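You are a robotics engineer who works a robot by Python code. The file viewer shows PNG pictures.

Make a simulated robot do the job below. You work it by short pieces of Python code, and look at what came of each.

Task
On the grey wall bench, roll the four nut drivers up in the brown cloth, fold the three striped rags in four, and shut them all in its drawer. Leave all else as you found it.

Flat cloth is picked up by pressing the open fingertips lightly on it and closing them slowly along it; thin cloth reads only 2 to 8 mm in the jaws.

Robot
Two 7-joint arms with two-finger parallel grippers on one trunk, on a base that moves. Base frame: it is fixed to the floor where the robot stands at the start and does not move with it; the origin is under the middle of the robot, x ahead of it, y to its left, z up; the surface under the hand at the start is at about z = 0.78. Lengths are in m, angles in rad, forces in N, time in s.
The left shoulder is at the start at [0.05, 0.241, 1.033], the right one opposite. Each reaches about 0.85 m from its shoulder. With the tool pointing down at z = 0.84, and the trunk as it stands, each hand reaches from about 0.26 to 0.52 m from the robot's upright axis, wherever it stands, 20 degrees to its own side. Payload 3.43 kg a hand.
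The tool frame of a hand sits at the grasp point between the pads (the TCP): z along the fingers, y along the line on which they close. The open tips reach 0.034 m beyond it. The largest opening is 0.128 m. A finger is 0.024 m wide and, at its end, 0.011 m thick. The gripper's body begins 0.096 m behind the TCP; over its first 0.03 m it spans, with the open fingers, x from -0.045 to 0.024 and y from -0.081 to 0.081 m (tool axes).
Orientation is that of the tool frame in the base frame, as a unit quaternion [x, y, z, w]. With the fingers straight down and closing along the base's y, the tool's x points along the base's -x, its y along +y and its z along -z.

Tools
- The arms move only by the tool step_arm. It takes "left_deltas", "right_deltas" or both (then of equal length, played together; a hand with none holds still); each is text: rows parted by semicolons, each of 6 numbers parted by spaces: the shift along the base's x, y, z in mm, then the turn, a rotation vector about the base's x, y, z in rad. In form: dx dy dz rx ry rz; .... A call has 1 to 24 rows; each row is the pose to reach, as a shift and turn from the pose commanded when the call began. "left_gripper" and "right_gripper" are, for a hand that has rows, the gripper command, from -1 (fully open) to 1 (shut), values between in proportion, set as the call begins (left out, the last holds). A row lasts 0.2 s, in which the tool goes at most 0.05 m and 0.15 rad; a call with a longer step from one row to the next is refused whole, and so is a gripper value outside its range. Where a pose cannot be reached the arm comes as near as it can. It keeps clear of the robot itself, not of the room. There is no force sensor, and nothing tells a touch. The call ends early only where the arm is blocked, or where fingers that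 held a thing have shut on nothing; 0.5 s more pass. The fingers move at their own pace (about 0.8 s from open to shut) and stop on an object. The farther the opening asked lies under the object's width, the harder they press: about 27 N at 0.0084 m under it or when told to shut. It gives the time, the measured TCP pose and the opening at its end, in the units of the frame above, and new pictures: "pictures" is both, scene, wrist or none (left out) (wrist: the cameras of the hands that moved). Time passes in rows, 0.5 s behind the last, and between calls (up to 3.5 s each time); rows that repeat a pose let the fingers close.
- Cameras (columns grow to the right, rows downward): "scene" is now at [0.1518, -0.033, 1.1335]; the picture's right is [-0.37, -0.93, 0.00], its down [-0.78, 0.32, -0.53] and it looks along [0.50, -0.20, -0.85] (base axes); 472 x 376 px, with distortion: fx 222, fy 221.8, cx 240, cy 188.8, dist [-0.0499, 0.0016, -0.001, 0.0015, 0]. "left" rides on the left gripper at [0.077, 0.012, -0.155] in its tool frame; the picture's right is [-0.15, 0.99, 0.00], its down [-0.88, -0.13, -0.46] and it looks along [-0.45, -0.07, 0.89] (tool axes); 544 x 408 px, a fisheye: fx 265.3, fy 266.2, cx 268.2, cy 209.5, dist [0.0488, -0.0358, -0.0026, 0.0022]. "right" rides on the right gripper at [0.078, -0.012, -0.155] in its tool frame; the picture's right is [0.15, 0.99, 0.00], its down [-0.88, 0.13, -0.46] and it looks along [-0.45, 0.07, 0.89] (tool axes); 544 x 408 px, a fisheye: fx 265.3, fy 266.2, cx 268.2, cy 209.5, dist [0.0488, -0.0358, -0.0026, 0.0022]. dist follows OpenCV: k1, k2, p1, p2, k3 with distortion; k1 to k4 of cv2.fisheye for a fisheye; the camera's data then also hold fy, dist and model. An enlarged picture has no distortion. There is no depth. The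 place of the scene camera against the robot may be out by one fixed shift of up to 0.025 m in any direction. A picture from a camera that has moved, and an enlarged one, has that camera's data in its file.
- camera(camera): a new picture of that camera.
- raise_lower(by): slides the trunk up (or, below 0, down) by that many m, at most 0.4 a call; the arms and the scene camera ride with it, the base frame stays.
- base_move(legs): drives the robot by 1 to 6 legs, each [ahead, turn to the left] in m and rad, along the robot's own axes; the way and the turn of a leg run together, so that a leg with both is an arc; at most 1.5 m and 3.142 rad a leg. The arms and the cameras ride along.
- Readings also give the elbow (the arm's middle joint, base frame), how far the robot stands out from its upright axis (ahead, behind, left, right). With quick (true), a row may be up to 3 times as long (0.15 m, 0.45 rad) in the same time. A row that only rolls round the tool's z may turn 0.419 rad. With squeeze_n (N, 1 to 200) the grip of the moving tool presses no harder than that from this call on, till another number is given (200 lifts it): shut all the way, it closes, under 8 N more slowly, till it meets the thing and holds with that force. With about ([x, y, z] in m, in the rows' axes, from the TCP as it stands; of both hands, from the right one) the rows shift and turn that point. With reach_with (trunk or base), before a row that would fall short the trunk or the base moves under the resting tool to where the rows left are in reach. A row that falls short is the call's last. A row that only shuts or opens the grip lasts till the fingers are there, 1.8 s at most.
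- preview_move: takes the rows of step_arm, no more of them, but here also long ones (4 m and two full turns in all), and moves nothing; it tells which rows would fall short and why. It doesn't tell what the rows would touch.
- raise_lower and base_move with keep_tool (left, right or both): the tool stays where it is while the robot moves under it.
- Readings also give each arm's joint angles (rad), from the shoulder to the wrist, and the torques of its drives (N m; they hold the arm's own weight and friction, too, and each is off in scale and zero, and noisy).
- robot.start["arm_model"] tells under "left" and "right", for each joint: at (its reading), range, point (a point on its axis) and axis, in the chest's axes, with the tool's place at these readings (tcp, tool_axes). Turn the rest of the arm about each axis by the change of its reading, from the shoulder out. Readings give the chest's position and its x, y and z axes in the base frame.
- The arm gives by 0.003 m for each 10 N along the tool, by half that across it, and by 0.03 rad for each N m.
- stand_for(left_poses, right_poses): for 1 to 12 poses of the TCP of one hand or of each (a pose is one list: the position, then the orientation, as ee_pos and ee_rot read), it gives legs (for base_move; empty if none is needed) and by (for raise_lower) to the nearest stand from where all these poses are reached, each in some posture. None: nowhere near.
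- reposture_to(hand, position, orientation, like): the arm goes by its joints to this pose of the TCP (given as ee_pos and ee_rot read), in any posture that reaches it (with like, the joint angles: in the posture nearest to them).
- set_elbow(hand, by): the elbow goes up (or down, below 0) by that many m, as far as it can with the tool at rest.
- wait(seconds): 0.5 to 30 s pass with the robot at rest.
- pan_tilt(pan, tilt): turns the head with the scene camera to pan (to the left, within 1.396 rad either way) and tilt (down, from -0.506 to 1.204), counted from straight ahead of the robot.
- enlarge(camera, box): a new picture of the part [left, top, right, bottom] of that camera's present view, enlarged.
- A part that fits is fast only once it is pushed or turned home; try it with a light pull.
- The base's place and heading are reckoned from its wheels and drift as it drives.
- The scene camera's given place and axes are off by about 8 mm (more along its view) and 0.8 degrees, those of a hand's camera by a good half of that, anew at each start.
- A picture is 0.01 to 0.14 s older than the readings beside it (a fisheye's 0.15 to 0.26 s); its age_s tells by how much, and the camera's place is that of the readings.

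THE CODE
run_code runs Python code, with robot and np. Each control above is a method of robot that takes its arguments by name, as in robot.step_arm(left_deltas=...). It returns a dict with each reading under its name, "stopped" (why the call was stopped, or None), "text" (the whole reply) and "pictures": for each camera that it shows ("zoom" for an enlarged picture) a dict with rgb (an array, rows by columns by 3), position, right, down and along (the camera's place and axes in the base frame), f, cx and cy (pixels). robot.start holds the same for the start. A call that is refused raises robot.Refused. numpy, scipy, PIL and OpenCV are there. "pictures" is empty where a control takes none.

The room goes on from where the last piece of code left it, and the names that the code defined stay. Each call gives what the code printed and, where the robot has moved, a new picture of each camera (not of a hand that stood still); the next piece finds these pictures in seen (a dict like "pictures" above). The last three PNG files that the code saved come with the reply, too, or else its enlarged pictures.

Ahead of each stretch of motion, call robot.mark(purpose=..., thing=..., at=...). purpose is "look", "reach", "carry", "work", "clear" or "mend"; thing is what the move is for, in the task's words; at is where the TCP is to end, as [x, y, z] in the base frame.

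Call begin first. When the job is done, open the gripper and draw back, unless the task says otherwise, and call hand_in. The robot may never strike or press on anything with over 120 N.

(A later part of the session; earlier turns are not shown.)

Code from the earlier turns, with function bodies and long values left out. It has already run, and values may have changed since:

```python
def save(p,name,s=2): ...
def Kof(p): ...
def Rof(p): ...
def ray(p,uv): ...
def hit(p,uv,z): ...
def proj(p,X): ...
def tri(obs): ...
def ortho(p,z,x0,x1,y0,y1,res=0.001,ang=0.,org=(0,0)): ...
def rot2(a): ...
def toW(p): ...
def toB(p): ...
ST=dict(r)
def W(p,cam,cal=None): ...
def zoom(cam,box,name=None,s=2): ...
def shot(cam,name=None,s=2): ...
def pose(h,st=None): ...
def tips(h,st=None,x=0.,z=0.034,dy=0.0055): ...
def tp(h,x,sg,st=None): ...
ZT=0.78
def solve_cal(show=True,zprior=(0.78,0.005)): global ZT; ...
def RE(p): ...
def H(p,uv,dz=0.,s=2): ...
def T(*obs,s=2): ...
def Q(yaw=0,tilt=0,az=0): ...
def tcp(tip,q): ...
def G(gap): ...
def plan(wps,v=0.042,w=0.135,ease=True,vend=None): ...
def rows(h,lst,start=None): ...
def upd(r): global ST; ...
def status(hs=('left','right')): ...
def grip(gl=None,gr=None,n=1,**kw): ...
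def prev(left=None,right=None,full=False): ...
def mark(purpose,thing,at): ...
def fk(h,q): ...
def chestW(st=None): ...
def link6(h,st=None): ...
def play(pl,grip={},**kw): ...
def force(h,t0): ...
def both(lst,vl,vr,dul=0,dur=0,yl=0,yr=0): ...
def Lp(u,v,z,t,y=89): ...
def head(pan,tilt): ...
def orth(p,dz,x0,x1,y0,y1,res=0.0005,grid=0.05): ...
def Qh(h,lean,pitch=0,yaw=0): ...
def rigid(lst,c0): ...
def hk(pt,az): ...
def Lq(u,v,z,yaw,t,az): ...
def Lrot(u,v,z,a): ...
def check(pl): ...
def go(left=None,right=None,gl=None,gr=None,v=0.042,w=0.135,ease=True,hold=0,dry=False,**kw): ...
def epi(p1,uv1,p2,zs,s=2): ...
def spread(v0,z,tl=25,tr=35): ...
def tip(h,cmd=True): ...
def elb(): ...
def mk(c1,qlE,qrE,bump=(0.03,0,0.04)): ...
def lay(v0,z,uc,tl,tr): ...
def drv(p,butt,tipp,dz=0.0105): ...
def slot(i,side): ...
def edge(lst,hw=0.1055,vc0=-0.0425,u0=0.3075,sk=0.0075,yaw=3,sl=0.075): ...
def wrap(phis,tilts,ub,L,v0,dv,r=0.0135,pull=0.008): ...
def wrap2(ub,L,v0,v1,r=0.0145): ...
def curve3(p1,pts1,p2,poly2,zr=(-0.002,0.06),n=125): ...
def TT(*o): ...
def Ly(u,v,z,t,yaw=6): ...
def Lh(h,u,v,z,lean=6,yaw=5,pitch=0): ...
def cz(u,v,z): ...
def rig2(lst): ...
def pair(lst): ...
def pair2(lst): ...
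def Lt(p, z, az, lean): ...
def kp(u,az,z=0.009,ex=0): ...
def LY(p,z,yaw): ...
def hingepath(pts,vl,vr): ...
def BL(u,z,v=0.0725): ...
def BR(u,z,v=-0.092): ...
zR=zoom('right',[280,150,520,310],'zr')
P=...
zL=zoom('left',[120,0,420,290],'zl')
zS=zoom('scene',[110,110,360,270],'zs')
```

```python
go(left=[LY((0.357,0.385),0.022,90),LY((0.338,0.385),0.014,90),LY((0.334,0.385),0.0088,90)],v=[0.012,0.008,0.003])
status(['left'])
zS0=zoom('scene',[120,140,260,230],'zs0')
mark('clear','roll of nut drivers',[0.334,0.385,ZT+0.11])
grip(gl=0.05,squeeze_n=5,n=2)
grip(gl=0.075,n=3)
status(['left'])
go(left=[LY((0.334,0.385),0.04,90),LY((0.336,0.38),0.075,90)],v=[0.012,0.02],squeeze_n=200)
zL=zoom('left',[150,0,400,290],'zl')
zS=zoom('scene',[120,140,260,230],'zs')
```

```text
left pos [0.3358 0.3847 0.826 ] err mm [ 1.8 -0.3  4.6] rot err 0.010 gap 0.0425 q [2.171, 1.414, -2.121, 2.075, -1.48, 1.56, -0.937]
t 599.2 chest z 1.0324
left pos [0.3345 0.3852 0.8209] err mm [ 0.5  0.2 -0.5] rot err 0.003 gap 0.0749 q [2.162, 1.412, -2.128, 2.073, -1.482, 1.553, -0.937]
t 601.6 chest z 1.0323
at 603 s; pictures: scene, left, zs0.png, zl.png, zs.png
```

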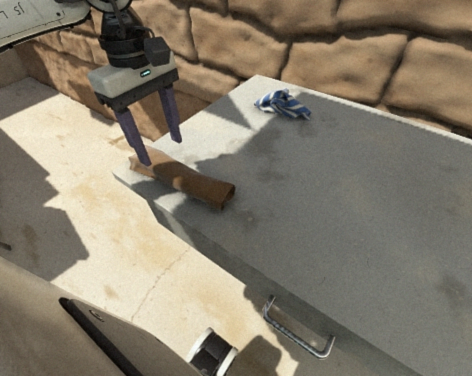

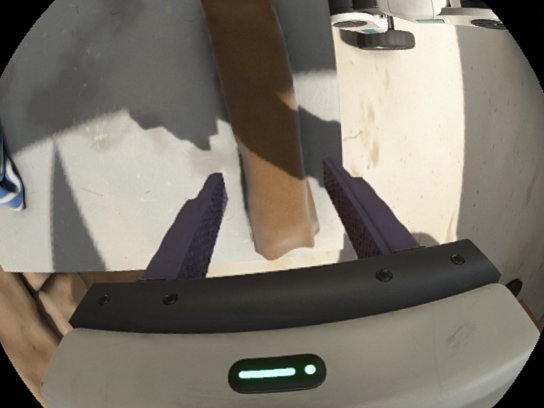

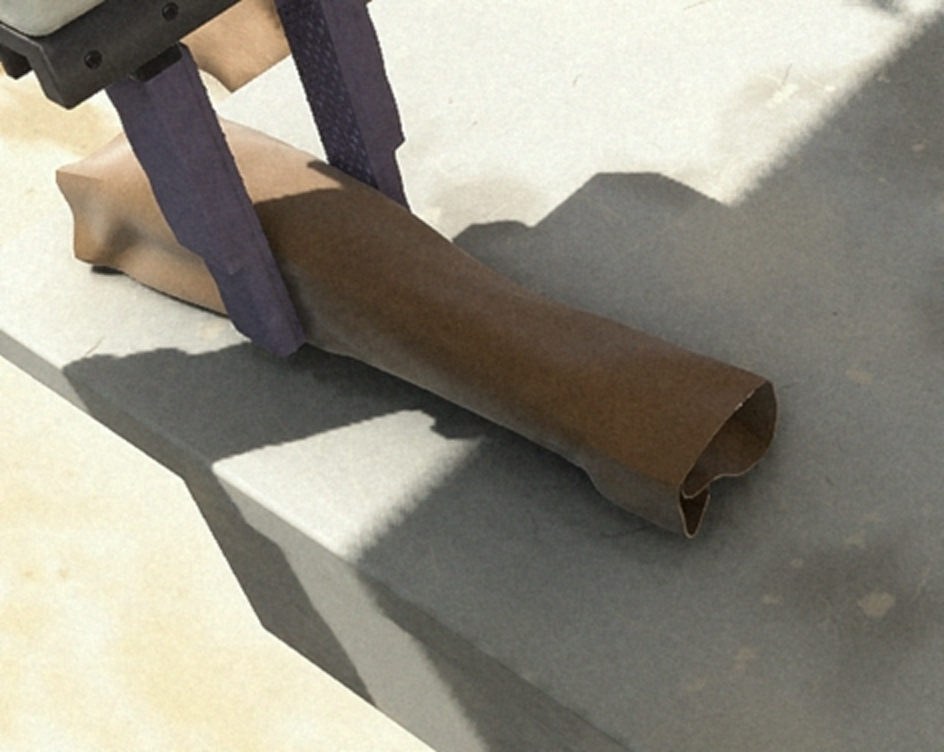

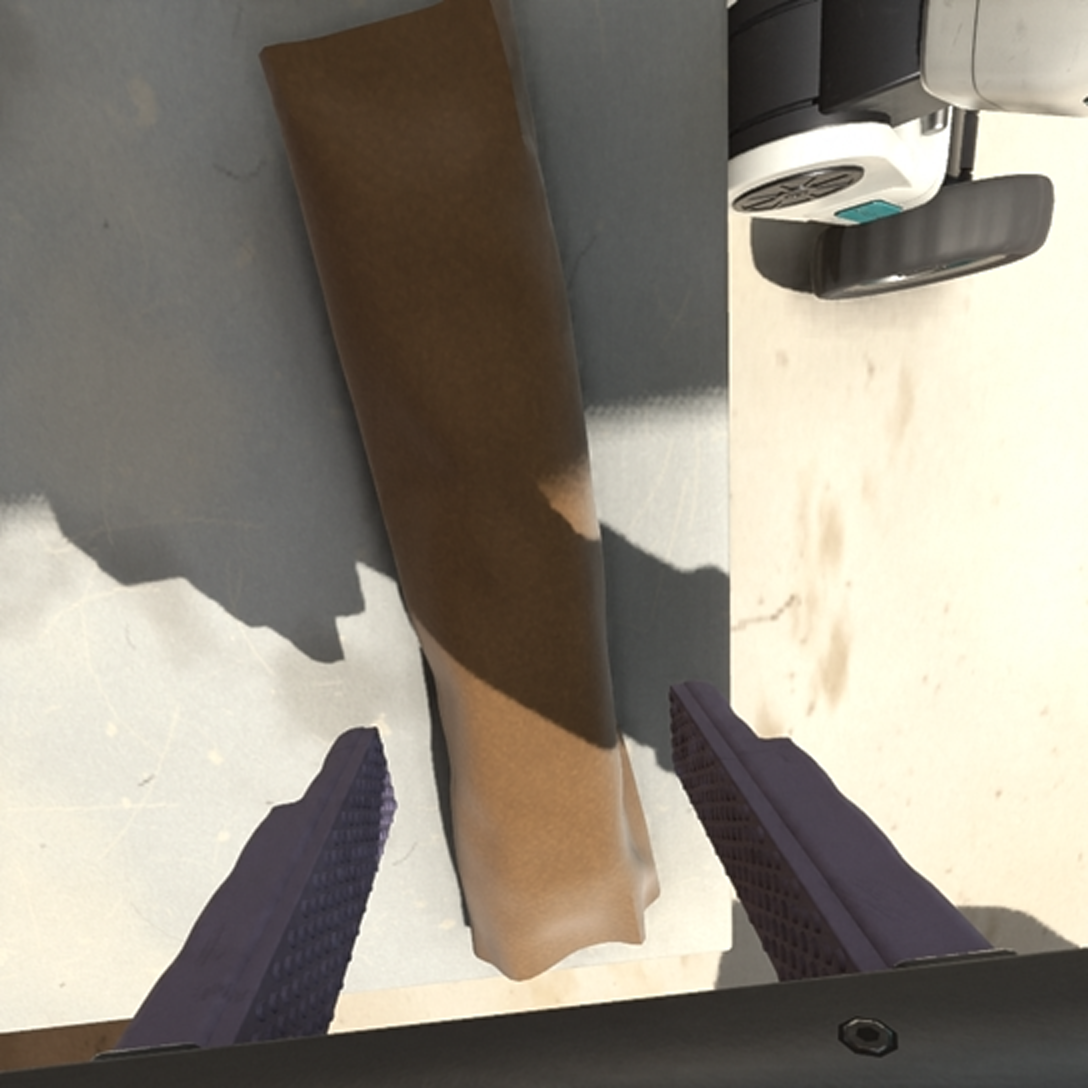

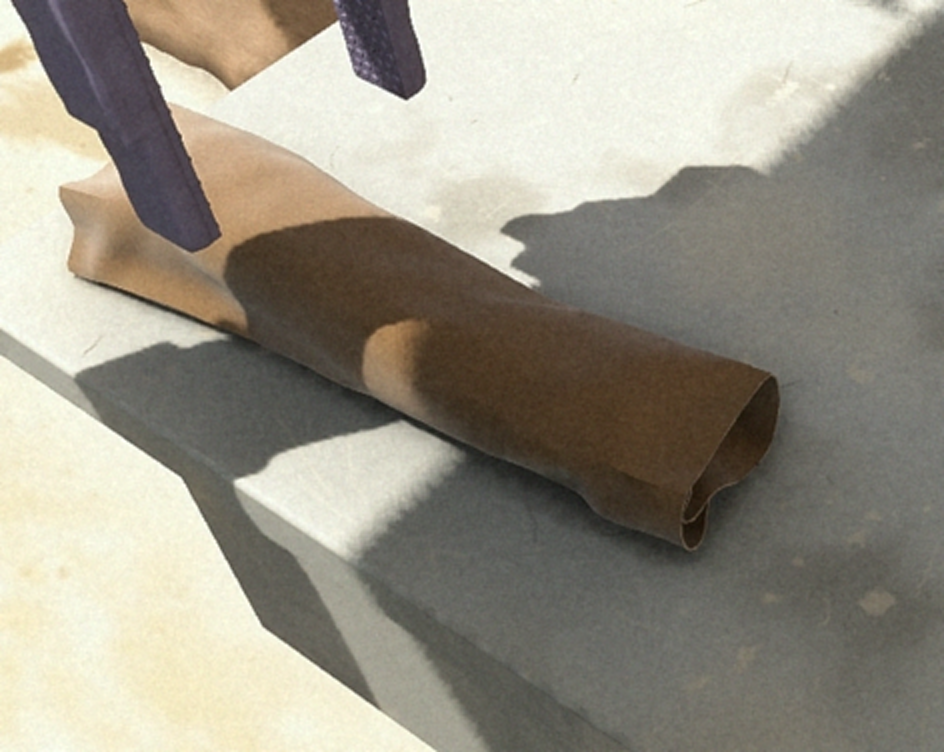

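```python
for z in (0.025,):
    print('far',[np.round(H(zL,uv,z).ravel()[:2],4).tolist() for uv in [(262,55),(310,260),(380,500),(420,630),(448,730),(455,820),(475,950)]])
    print('near',[np.round(H(zL,uv,z).ravel()[:2],4).tolist() for uv in [(512,20),(565,280),(598,520),(607,650),(618,745),(630,850),(643,940)]])
print('end top far',TT((zL,(262,55)),(zS,(775,378))))
z1=zoom('scene',[208,185,242,216],'z1')
```

```text
far [[0.3758, 0.224], [0.3751, 0.2626], [0.3702, 0.3196], [0.3663, 0.3575], [0.3638, 0.3909], [0.3675, 0.4239], [0.37, 0.4799]]
near [[0.3181, 0.2268], [0.3117, 0.2762], [0.3088, 0.3341], [0.3096, 0.3722], [0.3088, 0.4043], [0.3078, 0.4448], [0.3059, 0.4847]]
end top far (array([0.3746, 0.2252, 0.0267]), array([0.9, 0.9]))
at 603 s; pictures: z1.png
```

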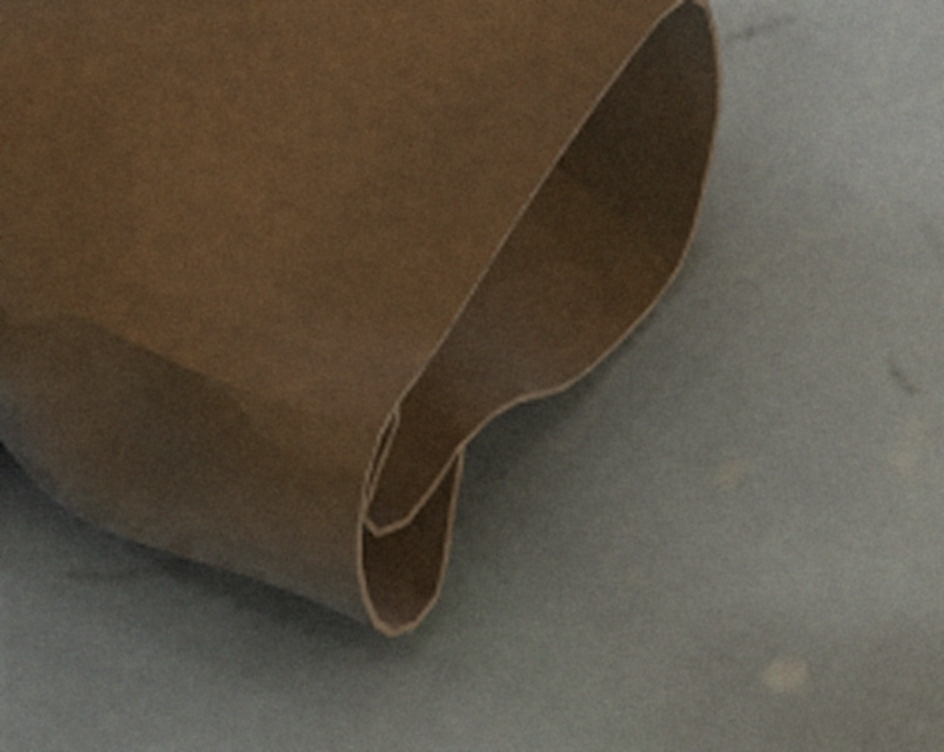

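```python
ROLL=dict(u=0.3365,v=0.385,gap=0.0425)
pS=head(-0.85,0.75)
save_=shot('scene','s')
zR=zoom('right',[40,80,200,270],'zr')
```

```text
at 605 s; pictures: scene, s.png, zr.png
```

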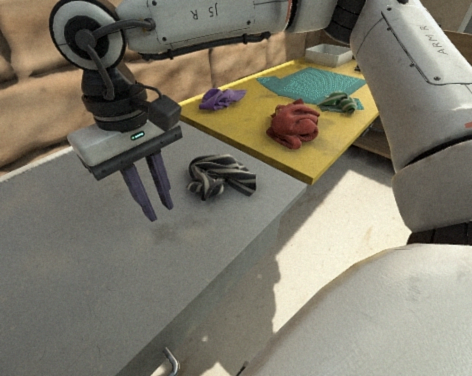

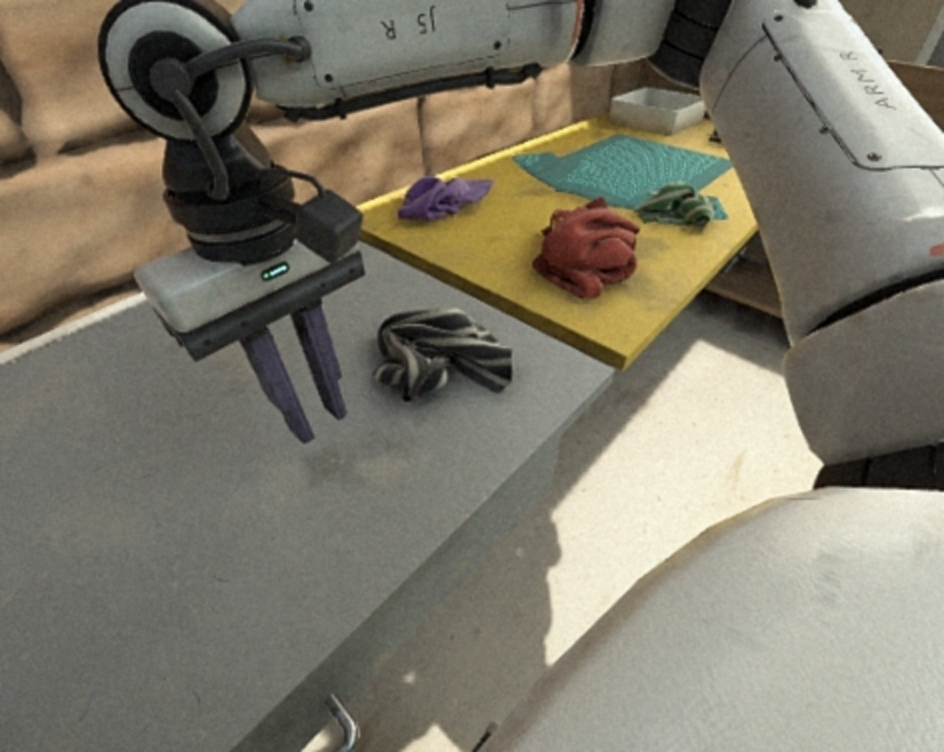

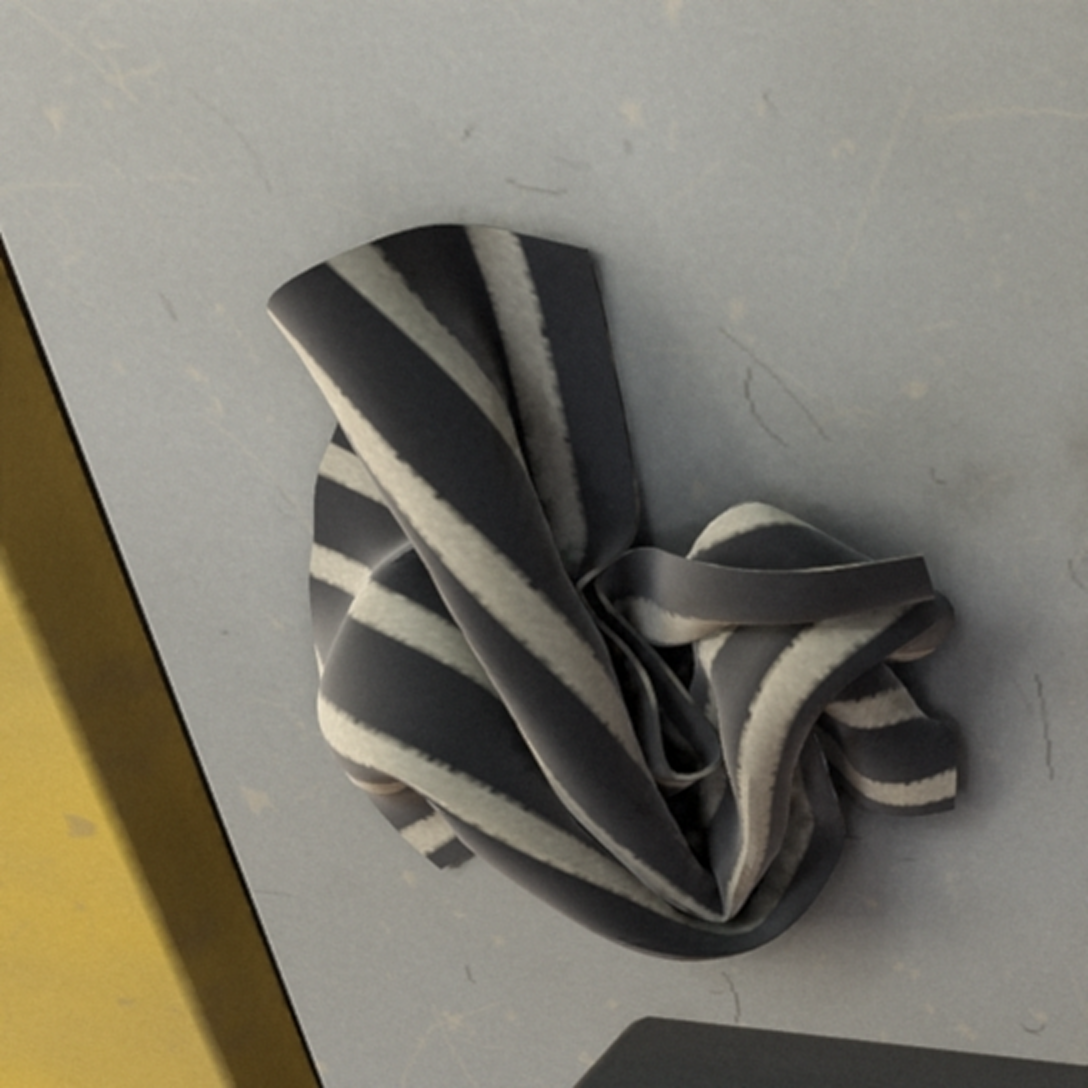

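```python
zS=zoom('scene',[182,146,262,208],'zs')
zR2=zoom('right',[125,145,190,215],'zr2')
```

```text
at 605 s; pictures: zs.png, zr2.png
```

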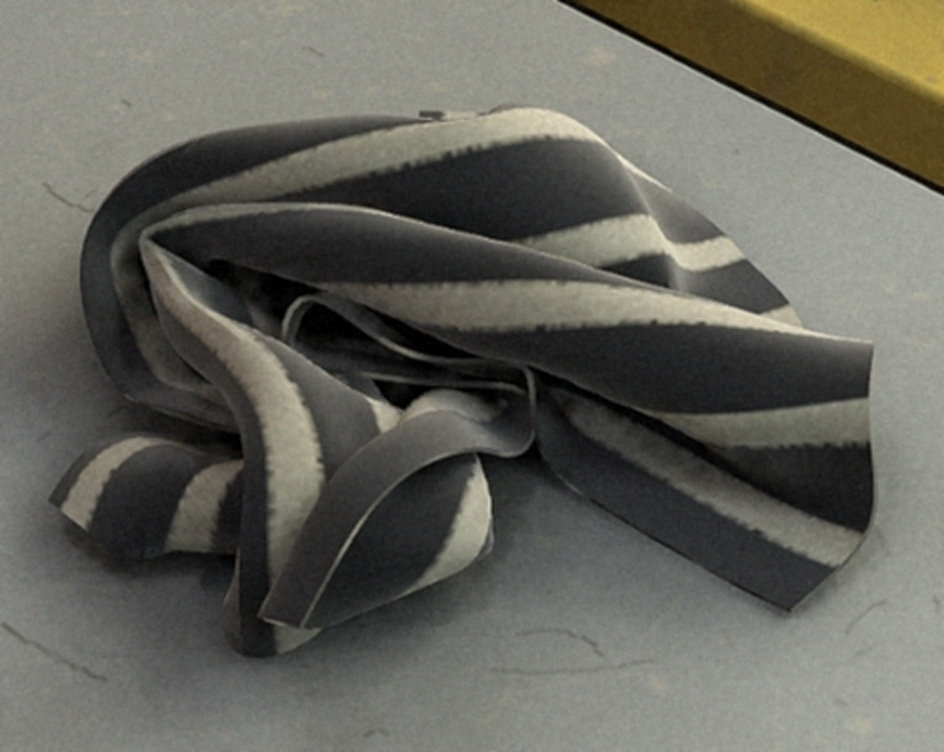

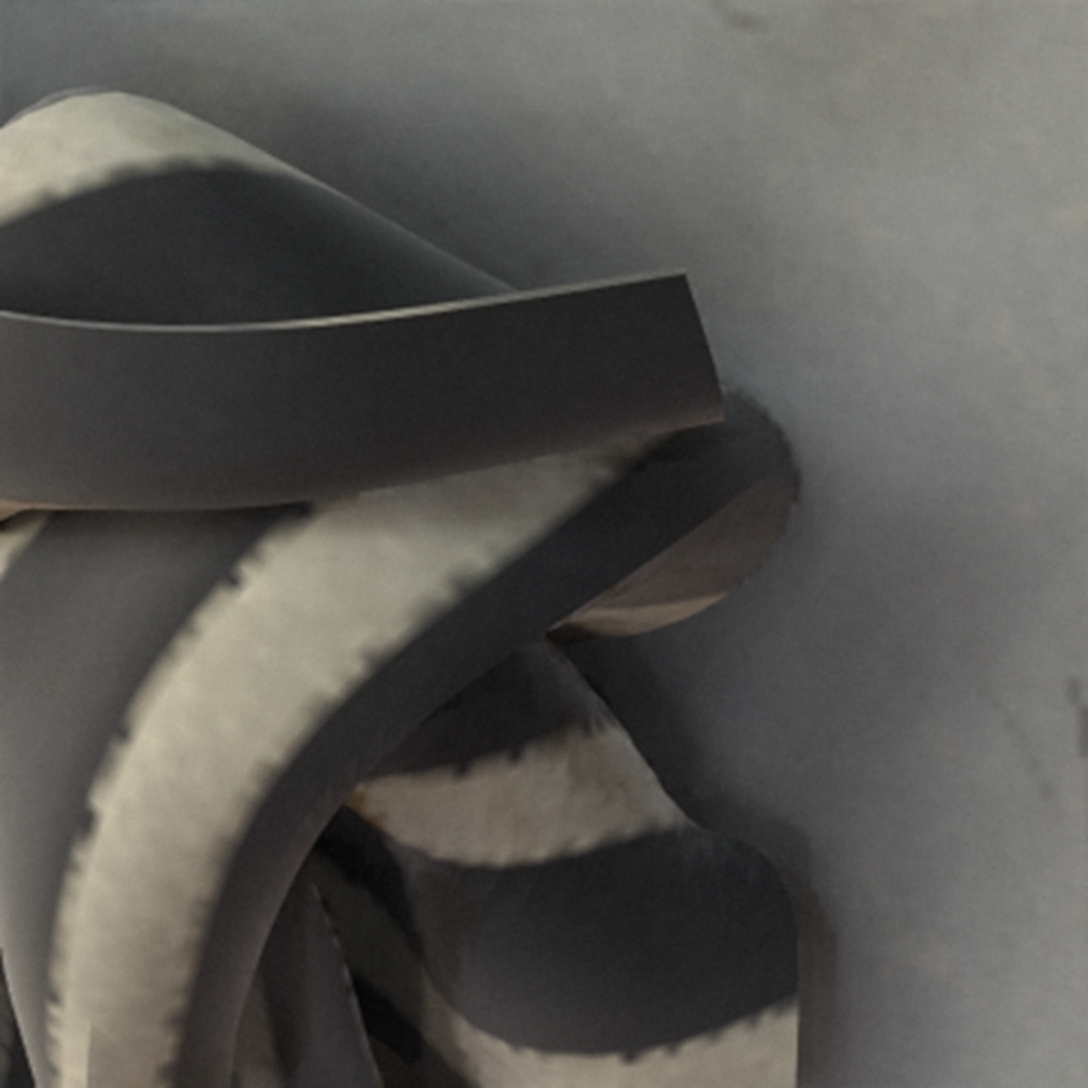

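```python
print('A',TT((zS,(791,611)),(zR,(588,249))))
print('B',TT((zS,(306,627)),(zR2,(685,274))),'B fold',TT((zS,(260,614)),(zR2,(724,420))))
print('C',TT((zS,(49,499)),(zR,(955,808))))
print('A fold tip',TT((zS,(873,343)),(zR,(268,305))))
print('hem B');curve3(zR,[(900,561),(860,568),(820,571),(780,571),(740,568),(700,561),(660,549)],zS,[(306,627),(330,575),(360,520),(400,480),(450,455),(490,455),(520,456)],zr=(0,0.07))
print('hem A');curve3(zR,[(600,290),(615,360),(630,440),(639,520)],zS,[(791,611),(700,565),(600,505),(545,465),(535,430)],zr=(0,0.05))
print('edge A');curve3(zR,[(520,235),(470,225),(420,228),(370,244),(330,263)],zS,[(791,611),(835,568),(865,533),(873,490),(868,445),(868,398),(873,343)],zr=(0,0.05))
```

```text
A (array([ 0.3389, -0.3738,  0.0151]), array([1., 1.]))
B (array([ 0.3888, -0.2953,  0.0386]), array([0.6, 0.6])) B fold (array([ 0.3995, -0.2937,  0.0362]), array([0.4, 0.4]))
C (array([ 0.4592, -0.2917,  0.03  ]), array([0.2, 0.2]))
A fold tip (array([ 0.3551, -0.4179,  0.0459]), array([1.3, 1.3]))
hem B
(900, 561) [ 0.3913 -0.3002  0.0378] px 0.5 sens 1.5 px/mm
(860, 568) [ 0.3924 -0.307   0.0429] px 0.4 sens 1.5 px/mm
(820, 571) [ 0.3924 -0.3132  0.0485] px 0.4 sens 1.6 px/mm
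(780, 571) [ 0.3928 -0.3205  0.0508] px 0.5 sens 1.7 px/mm
(740, 568) [ 0.3934 -0.3289  0.0508] px 0.8 sens 1.7 px/mm
(700, 561) [ 0.3942 -0.3387  0.048 ] px 0.1 sens 1.5 px/mm
(660, 549) [ 0.3974 -0.3544  0.0356] px 0.1 sens 1.4 px/mm
hem A
(600, 290) [ 0.3447 -0.3614  0.031 ] px 0.2 sens 0.7 px/mm
(615, 360) [ 0.3579 -0.3594  0.0331] px 0.4 sens 0.6 px/mm
(630, 440) [ 0.3737 -0.3573  0.0355] px 0.2 sens 0.5 px/mm
(639, 520) [ 0.3939 -0.3626  0.0282] px 6.1 sens 0.5 px/mm
edge A
(520, 235) [ 0.3381 -0.3848  0.0177] px 0.2 sens 2.2 px/mm
(470, 225) [ 0.3374 -0.3925  0.021 ] px 0.7 sens 2.2 px/mm
(420, 228) [ 0.339  -0.3989  0.0262] px 0.5 sens 1.8 px/mm
(370, 244) [ 0.3424 -0.4026  0.0351] px 0.2 sens 1.6 px/mm
(330, 263) [ 0.3463 -0.4065  0.0407] px 0.5 sens 1.6 px/mm
at 605 s; pictures: none, as the robot has not moved
```

```python
print(TT((zS,(603,657)),(zR,(748,370))),TT((zS,(521,634)),(zR,(786,443))),TT((zS,(492,670)),(zR,(828,438))),TT((zS,(655,662)),(zR,(722,328))))
print(TT((zS,(5,625)),(zR,(1037,678))),TT((zS,(105,680)),(zR,(1051,777))),TT((zS,(105,680)),(zR,(1037,678))),TT((zS,(5,625)),(zR,(1051,777))))
```

```text
(array([ 0.3595, -0.3425,  0.0134]), array([0.4, 0.4])) (array([ 0.3742, -0.3347,  0.0156]), array([0.8, 0.8])) (array([ 0.3715, -0.3245,  0.0158]), array([0.4, 0.4])) (array([ 0.3511, -0.3478,  0.0132]), array([0.8, 0.8]))
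(array([ 0.4093, -0.2575,  0.0582]), array([7.4, 7.4])) (array([ 0.4686, -0.2877, -0.0246]), array([11.1, 11.1])) (array([ 0.4257, -0.275 ,  0.0151]), array([0., 0.])) (array([ 0.4561, -0.2726,  0.0113]), array([1.1, 1.1]))
at 605 s; pictures: none, as the robot has not moved
```

```python
A=H(zR,(588,249),0.002).ravel();print('A',A,[np.round(H(zR,uv,0.002).ravel()[:2],4).tolist() for uv in [(600,290),(615,360),(630,440),(639,520)]],'other edge',np.round(H(zR,(520,235),0.003).ravel()[:2],4),np.round(H(zR,(470,225),0.006).ravel()[:2],4))
B=H(zR2,(685,274),0.0245).ravel();print('B',B,H(zR2,(724,420),0.022).ravel(),H(zR,(820,571),0.034).ravel())
for lean in (20,30,40):
    print(lean);go(left=[LY((0.37,0.1),0.12,90),Lq(0.39,-0.2,0.08,90,lean,-90),Lq(0.395,-0.31,0.02,90,lean,-90)],right=[LY((0.39,-0.3),0.1,-60),Lq(0.36,-0.38,0.06,-150,10,90),Lq(0.35,-0.385,0.02,-180,25,90)],dry=True)
```

```text
A [ 0.3406 -0.381   0.7806] [[0.349, -0.3798], [0.3643, -0.3789], [0.3829, -0.3783], [0.4031, -0.3791]] other edge [ 0.3398 -0.395 ] [ 0.3391 -0.4034]
B [ 0.3939 -0.2999  0.8031] [ 0.4051 -0.2984  0.8006] [ 0.3978 -0.3199  0.8126]
20
25 rows: left hand would fall short: row 21, 22, 23, 24 (row 21: the arm would meet the robot's body; short by 0.006 m and 0.0 rad; no clear posture reaches the last pose from here; it does with the tool turned by [-0.471, -0.175, 0.122] rad about the base axes; with reach_with the robot looks for a place from which the rows are in reach)
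30
25 rows: left hand would fall short: row 23, 24 (row 23: the arm would meet the robot's body; short by 0.01 m and 0.0 rad; no clear posture reaches the last pose from here; it does with the tool turned by [-0.471, -0.157, 0.192] rad about the base axes; with reach_with the robot looks for a place from which the rows are in reach)
40
25 rows: every row is in reach
at 605 s; pictures: scene
```

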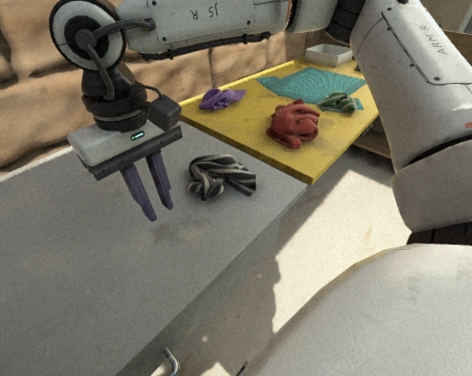

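```python
mark('reach','black striped rag',[0.351,-0.394,ZT+0.035])
go(right=[LY((0.375,-0.29),0.095,-70),LY((0.353,-0.385),0.07,-160),LY((0.351,-0.394),0.04,-179)],gr=0.03,w=0.14)
status(['right']);print(elb())
zR=zoom('right',[170,90,370,290],'zr')
zS=zoom('scene',[182,146,282,218],'zs')
```

```text
right pos [ 0.3511 -0.3943  0.852 ] err mm [ 0.1 -0.3 -0.6] rot err 0.003 gap 0.0302 q [2.306, 1.367, -2.201, 1.977, -1.407, 1.602, 0.553]
t 610.6 chest z 1.0313
elbows [0.087  0.5424 1.079 ] [ 0.0874 -0.5396  1.075 ]
None
at 611 s; pictures: scene, right, zr.png, zs.png
```

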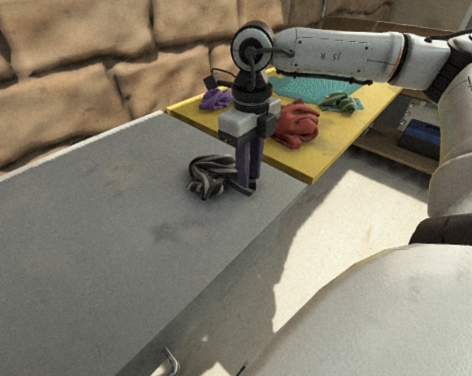

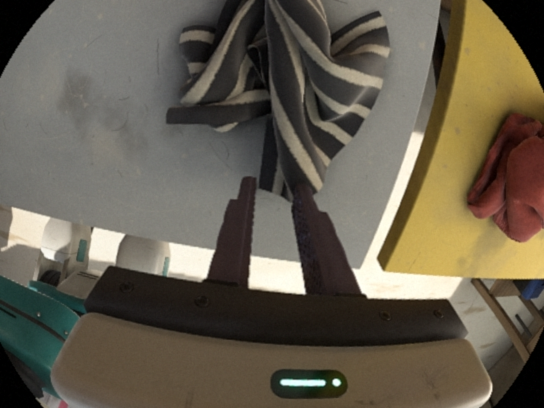

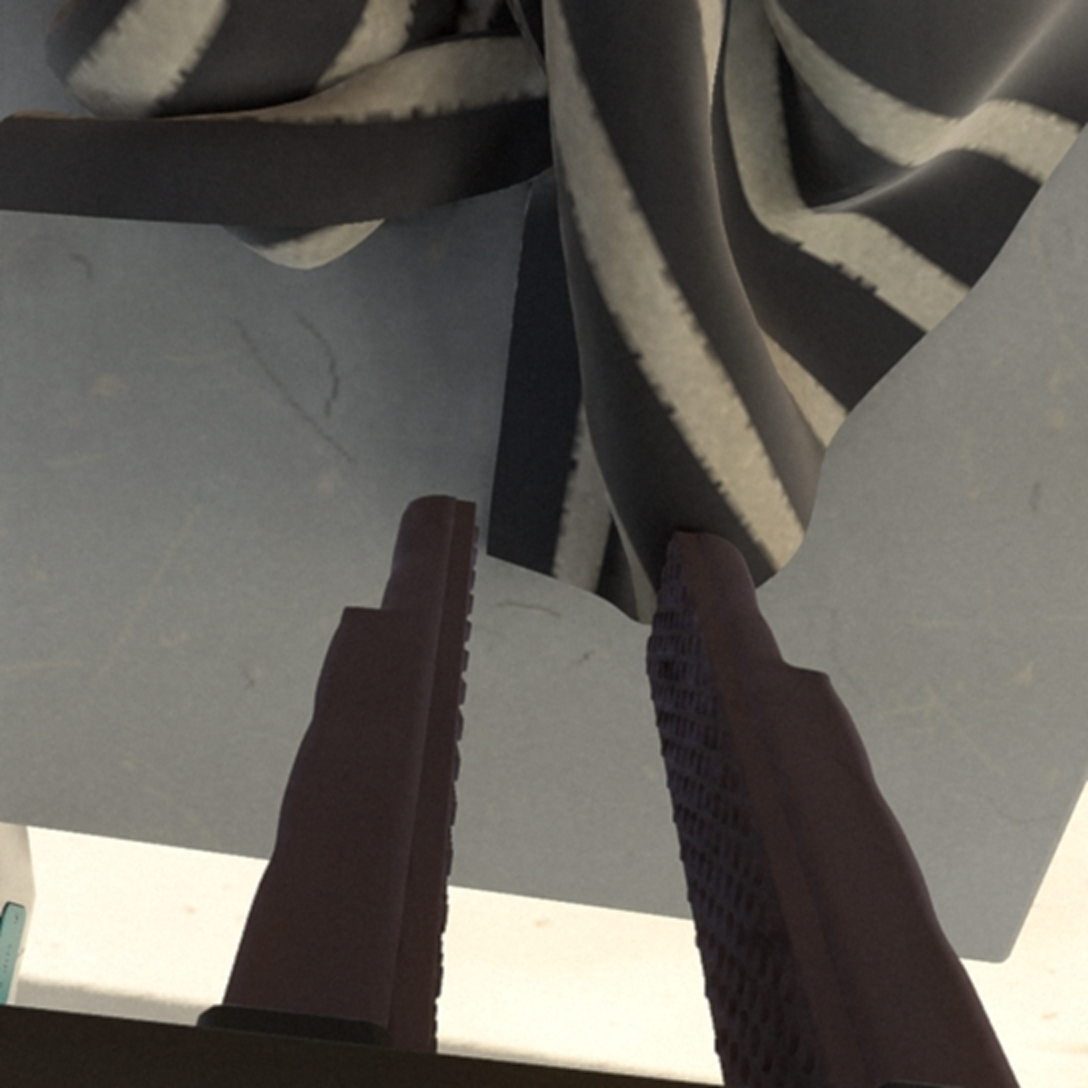

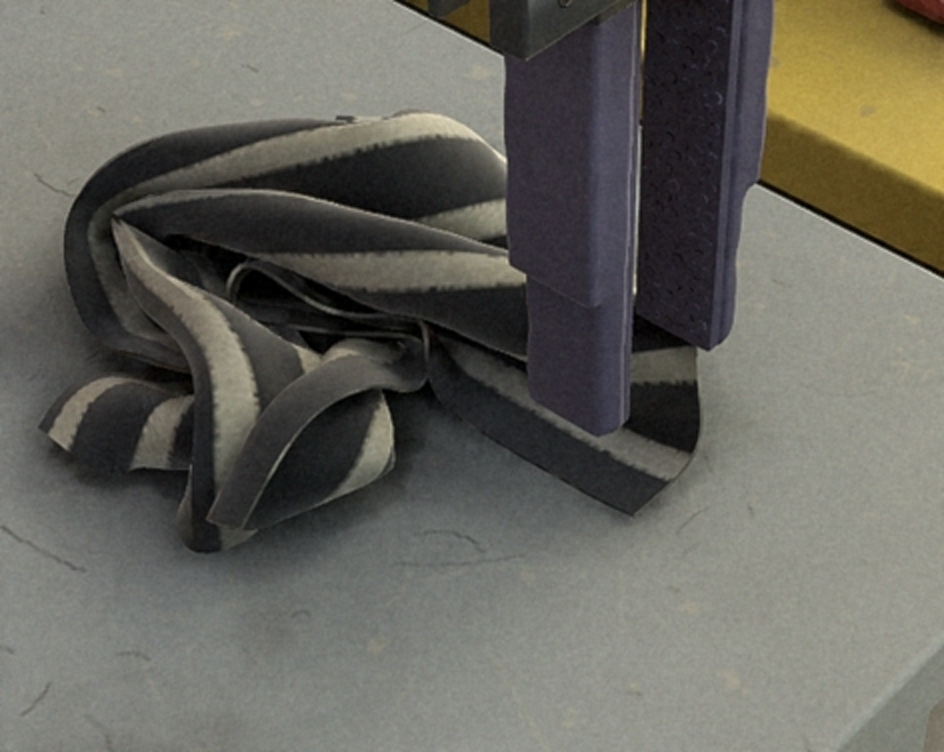

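```python
print(H(zR,(487,553),0.002).ravel(),H(zR,(500,420),0.002).ravel(),'fold',H(zR,(640,580),0.02).ravel(),H(zR,(600,480),0.02).ravel(),'fingers',H(zR,(476,503),0.04).ravel(),H(zR,(677,533),0.04).ravel())
```

```text
[ 0.3403 -0.383   0.7806] [ 0.3663 -0.3813  0.7806] fold [ 0.3471 -0.4098  0.7986] [ 0.3641 -0.3992  0.7986] fingers [ 0.3638 -0.3785  0.8186] [ 0.3642 -0.4105  0.8186]
at 611 s; pictures: none, as the robot has not moved
```

```python
go(right=[LY((0.35,-0.374),0.028,-178),LY((0.35,-0.373),0.0085,-178),LY((0.35,-0.3945),0.007,-178),LY((0.35,-0.3952),0.0008,-178)],v=[0.018,0.012,0.01,0.005])
status(['right'])
mark('work','black striped rag',[0.35,-0.395,ZT+0.035])
grip(gr=0,squeeze_n=12)
grip(gr=0,squeeze_n=200)
status(['right'])
mark('carry','black striped rag',[0.42,-0.1,ZT+0.39])
go(right=[LY((0.35,-0.393),0.03,-176),LY((0.352,-0.385),0.07,-170)],v=0.025)
status(['right'])
zR=zoom('right',[170,60,400,290],'zr')
zS=zoom('scene',[182,136,282,218],'zs')
```

```text
right pos [ 0.3508 -0.3951  0.8169] err mm [0.8 0.1 3.5] rot err 0.005 gap 0.0299 q [2.15, 1.393, -2.142, 1.997, -1.484, 1.529, 0.541]
t 612.6 chest z 1.0321
right pos [ 0.3515 -0.3961  0.817 ] err mm [ 1.5 -0.9  3.6] rot err 0.007 gap 0.0 q [2.15, 1.391, -2.14, 1.993, -1.485, 1.531, 0.543]
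t 618.1 chest z 1.032
right pos [ 0.3519 -0.3857  0.8826] err mm [-0.1 -0.7  0. ] rot err 0.006 gap 0.0 q [2.229, 1.351, -2.021, 1.969, -1.372, 1.691, 0.428]
t 619.4 chest z 1.0319
at 619 s; pictures: scene, right, zr.png, zs.png
```

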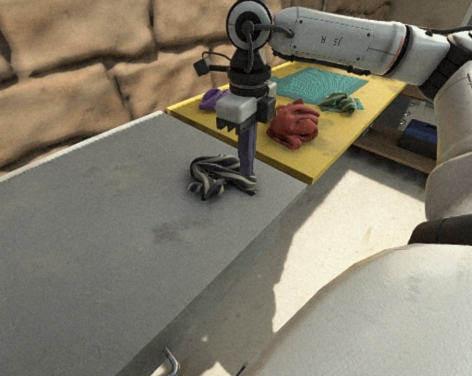

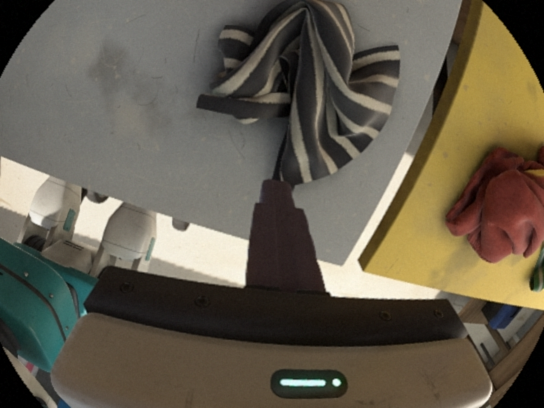

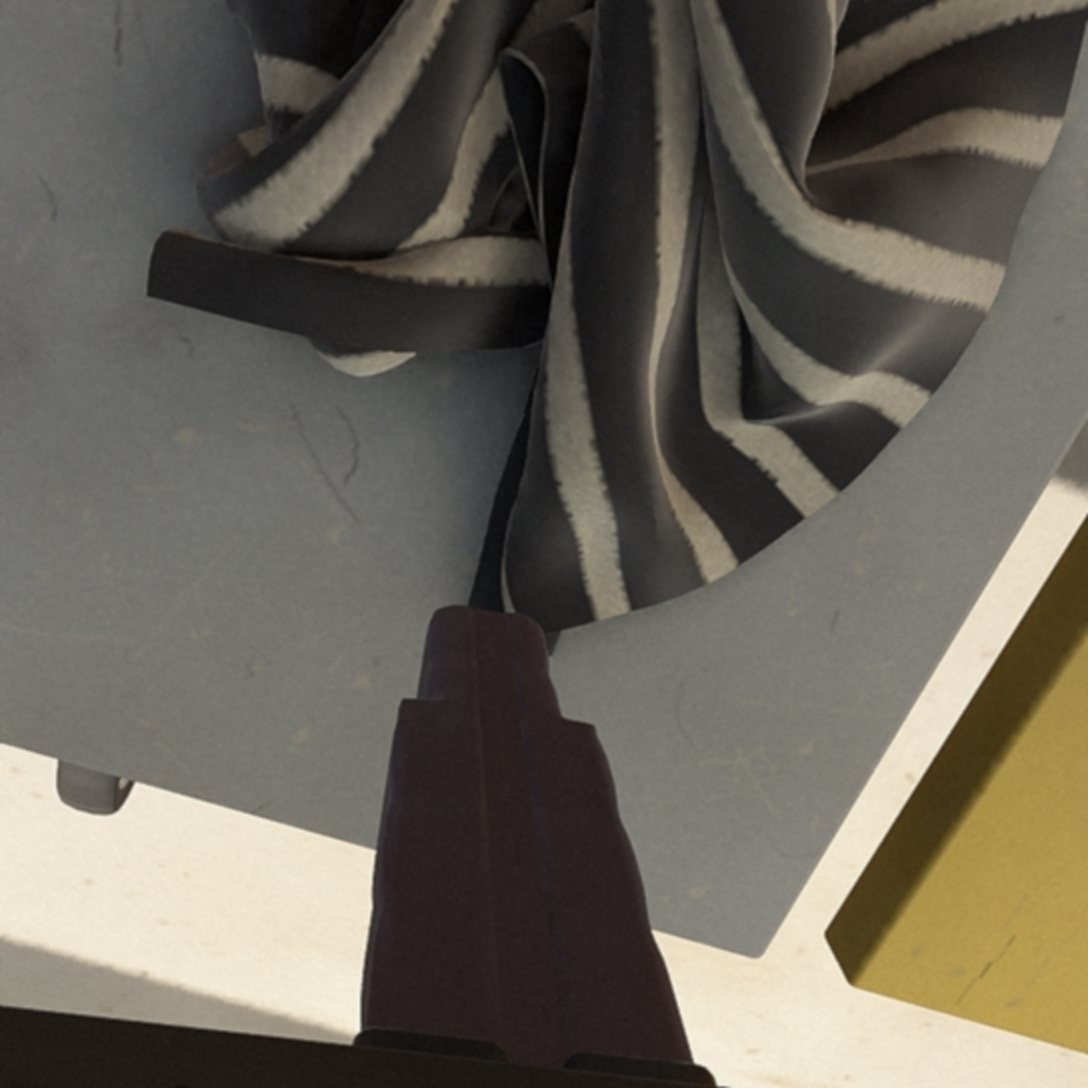

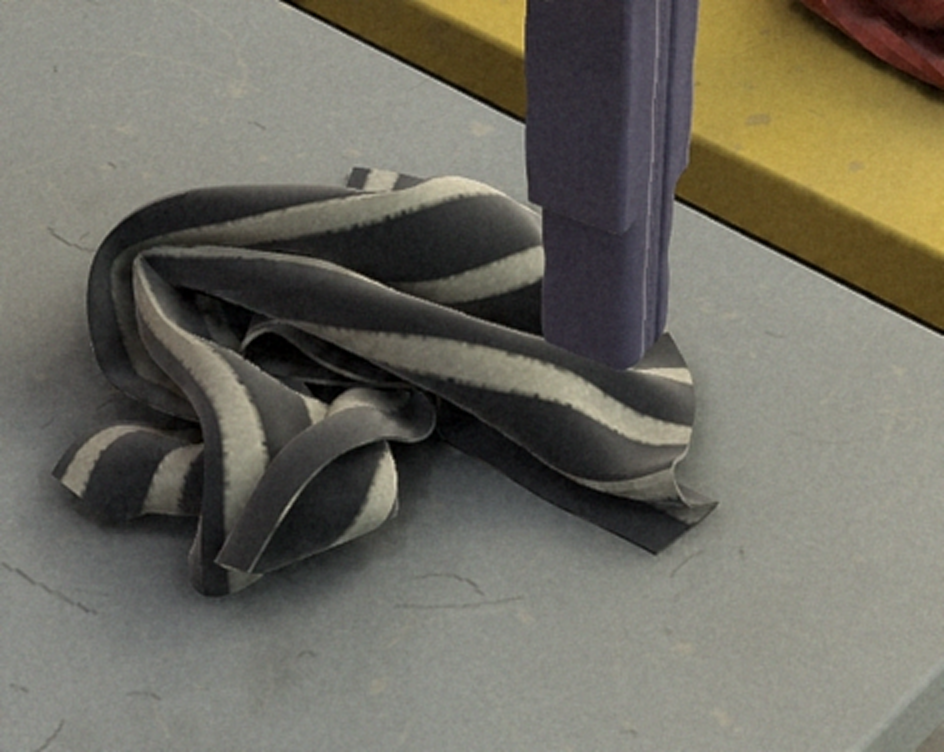

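```python
print('B',TT((zR,(148,296)),(zR2,(685,274))),'fold',TT((zR,(166,231)),(zR2,(724,420))))
print('B w scene',TT((zR,(148,296)),(zS,(253,574))),TT((zR,(166,231)),(zS,(216,563))))
print('ridge tip',H(zR,(215,218),0.015).ravel(),'hem',[np.round(H(zR,uv,z).ravel(),4).tolist() for uv,z in [((220,315),0.03),((300,335),0.035)]])
```

```text
B (array([ 0.393 , -0.3002,  0.0251]), array([0.8, 0.8])) fold (array([ 0.4057, -0.2999,  0.019 ]), array([0.8, 0.8]))
B w scene (array([ 0.3938, -0.3013,  0.0305]), array([0.9, 0.9])) (array([ 0.4066, -0.3009,  0.0259]), array([1.4, 1.4]))
ridge tip [ 0.4104 -0.3088  0.7936] hem [[0.3943, -0.3165, 0.8086], [0.3966, -0.3335, 0.8136]]
at 619 s; pictures: none, as the robot has not moved
```

```python
mark('mend','black striped rag',[0.399,-0.29,ZT+0.049])
go(right=[Lq(0.38,-0.32,0.085,-230,12,-90),Lq(0.399,-0.287,0.055,-268,25,-90),Lq(0.399,-0.298,0.033,-268,25,-90)],gr=0.03,v=[0.04,0.03,0.015],w=0.14)
status(['right']);print(elb())
zR3=zoom('right',[200,110,360,270],'zr')
zS=zoom('scene',[172,146,252,218],'zs')
```

```text
right pos [ 0.3993 -0.2842  0.8424] err mm [ 0.3 -0.6  0. ] rot err 0.005 gap 0.0299 q [2.105, 0.688, -2.161, 1.916, -1.456, 1.616, 2.623]
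t 623.1 chest z 1.0324
elbows [0.087  0.5424 1.08  ] [ 0.2426 -0.4235  1.15  ]
None
at 623 s; pictures: scene, right, zr.png, zs.png
```

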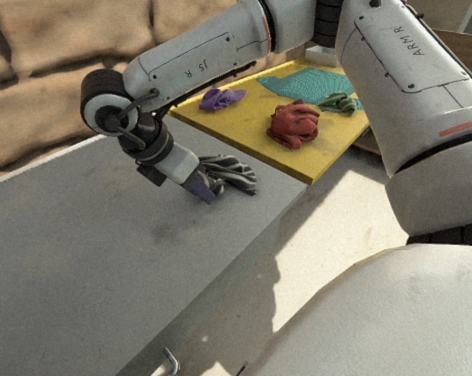

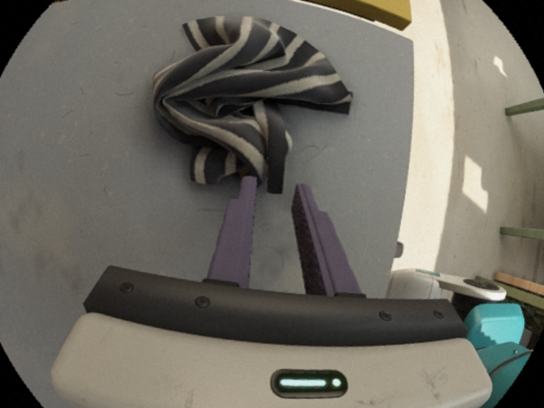

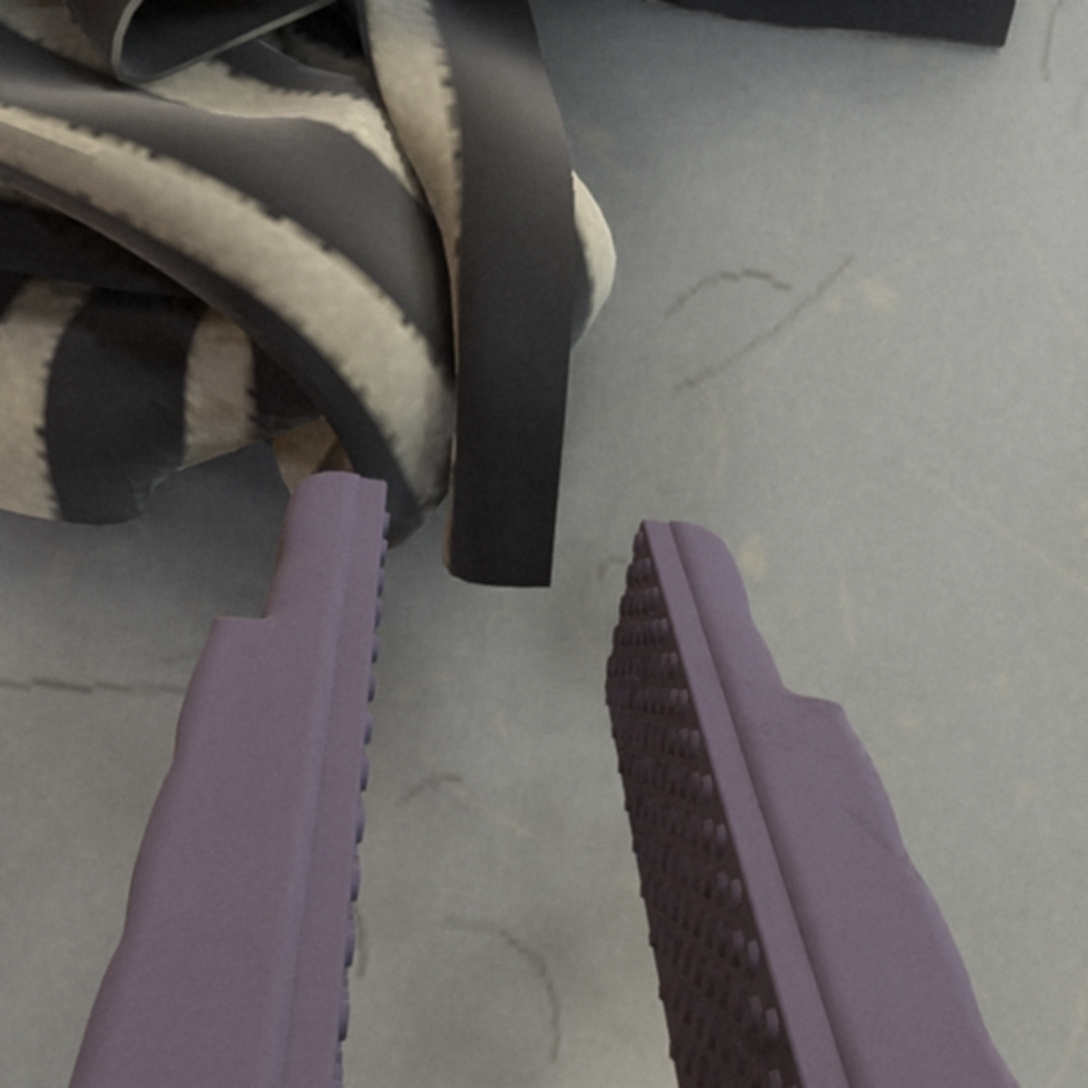

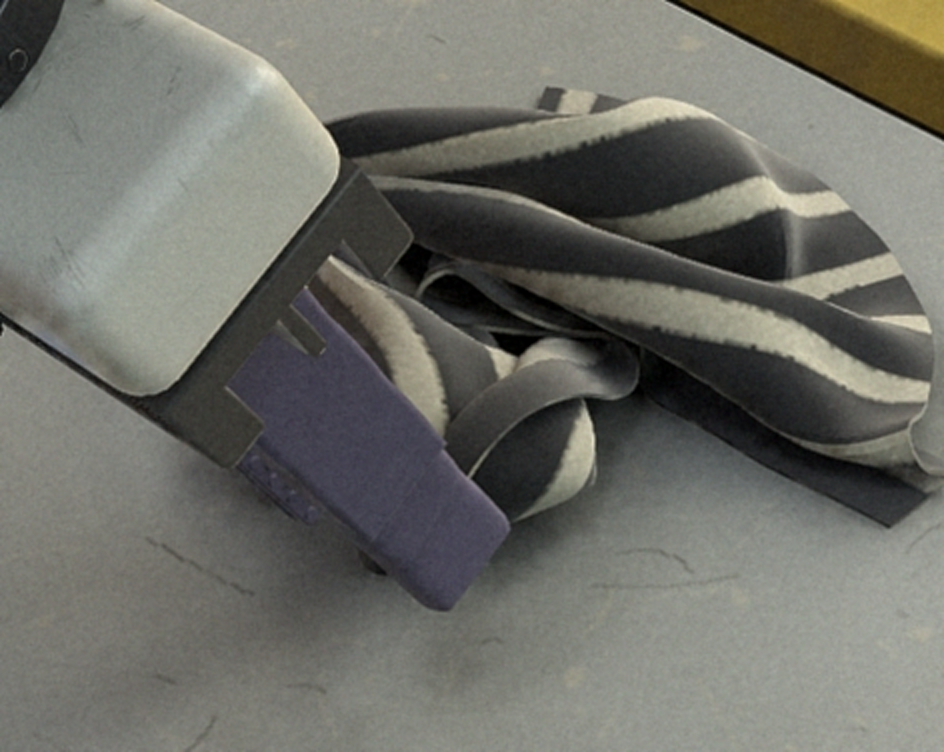

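```python
print('B',TT((zR3,(550,586)),(zR,(148,296)),(zR2,(685,274))),'fold',TT((zR3,(452,572)),(zR,(166,231))))
print('ridge stripe end',TT((zR3,(425,497)),(zR,(216,216))))
go(right=[Lq(0.3985,-0.304,0.0185,-268,25,-90)],v=0.008)
grip(gr=0,squeeze_n=12)
grip(gr=0,squeeze_n=200)
status(['right'])
if ST['right_finger_gap']>0.0005:
    mark('carry','black striped rag',[0.42,-0.1,ZT+0.39])
    go(right=[Lq(0.40,-0.29,0.05,-264,24,-90),Lq(0.402,-0.27,0.085,-255,22,-90)],v=0.025)
status(['right'])
zR=zoom('right',[130,0,430,290],'zr')
zS=zoom('scene',[152,116,282,218],'zs')
```

```text
B (array([ 0.3929, -0.3002,  0.0253]), array([0.3, 0.7, 1. ])) fold (array([ 0.4049, -0.3003,  0.0182]), array([0., 0.]))
ridge stripe end (array([ 0.4105, -0.3095,  0.0178]), array([0.5, 0.5]))
right pos [ 0.399  -0.2905  0.8273] err mm [ 0.5 -0.9 -0.6] rot err 0.004 gap 0.0018 q [2.079, 0.703, -2.178, 1.925, -1.492, 1.592, 2.627]
t 626.1 chest z 1.0324
right pos [ 0.4023 -0.2575  0.8955] err mm [ 0.3 -0.2  0.4] rot err 0.006 gap 0.0018 q [2.161, 0.663, -2.049, 1.862, -1.34, 1.7, 2.365]
t 627.4 chest z 1.0324
at 627 s; pictures: scene, right, zr.png, zs.png
```

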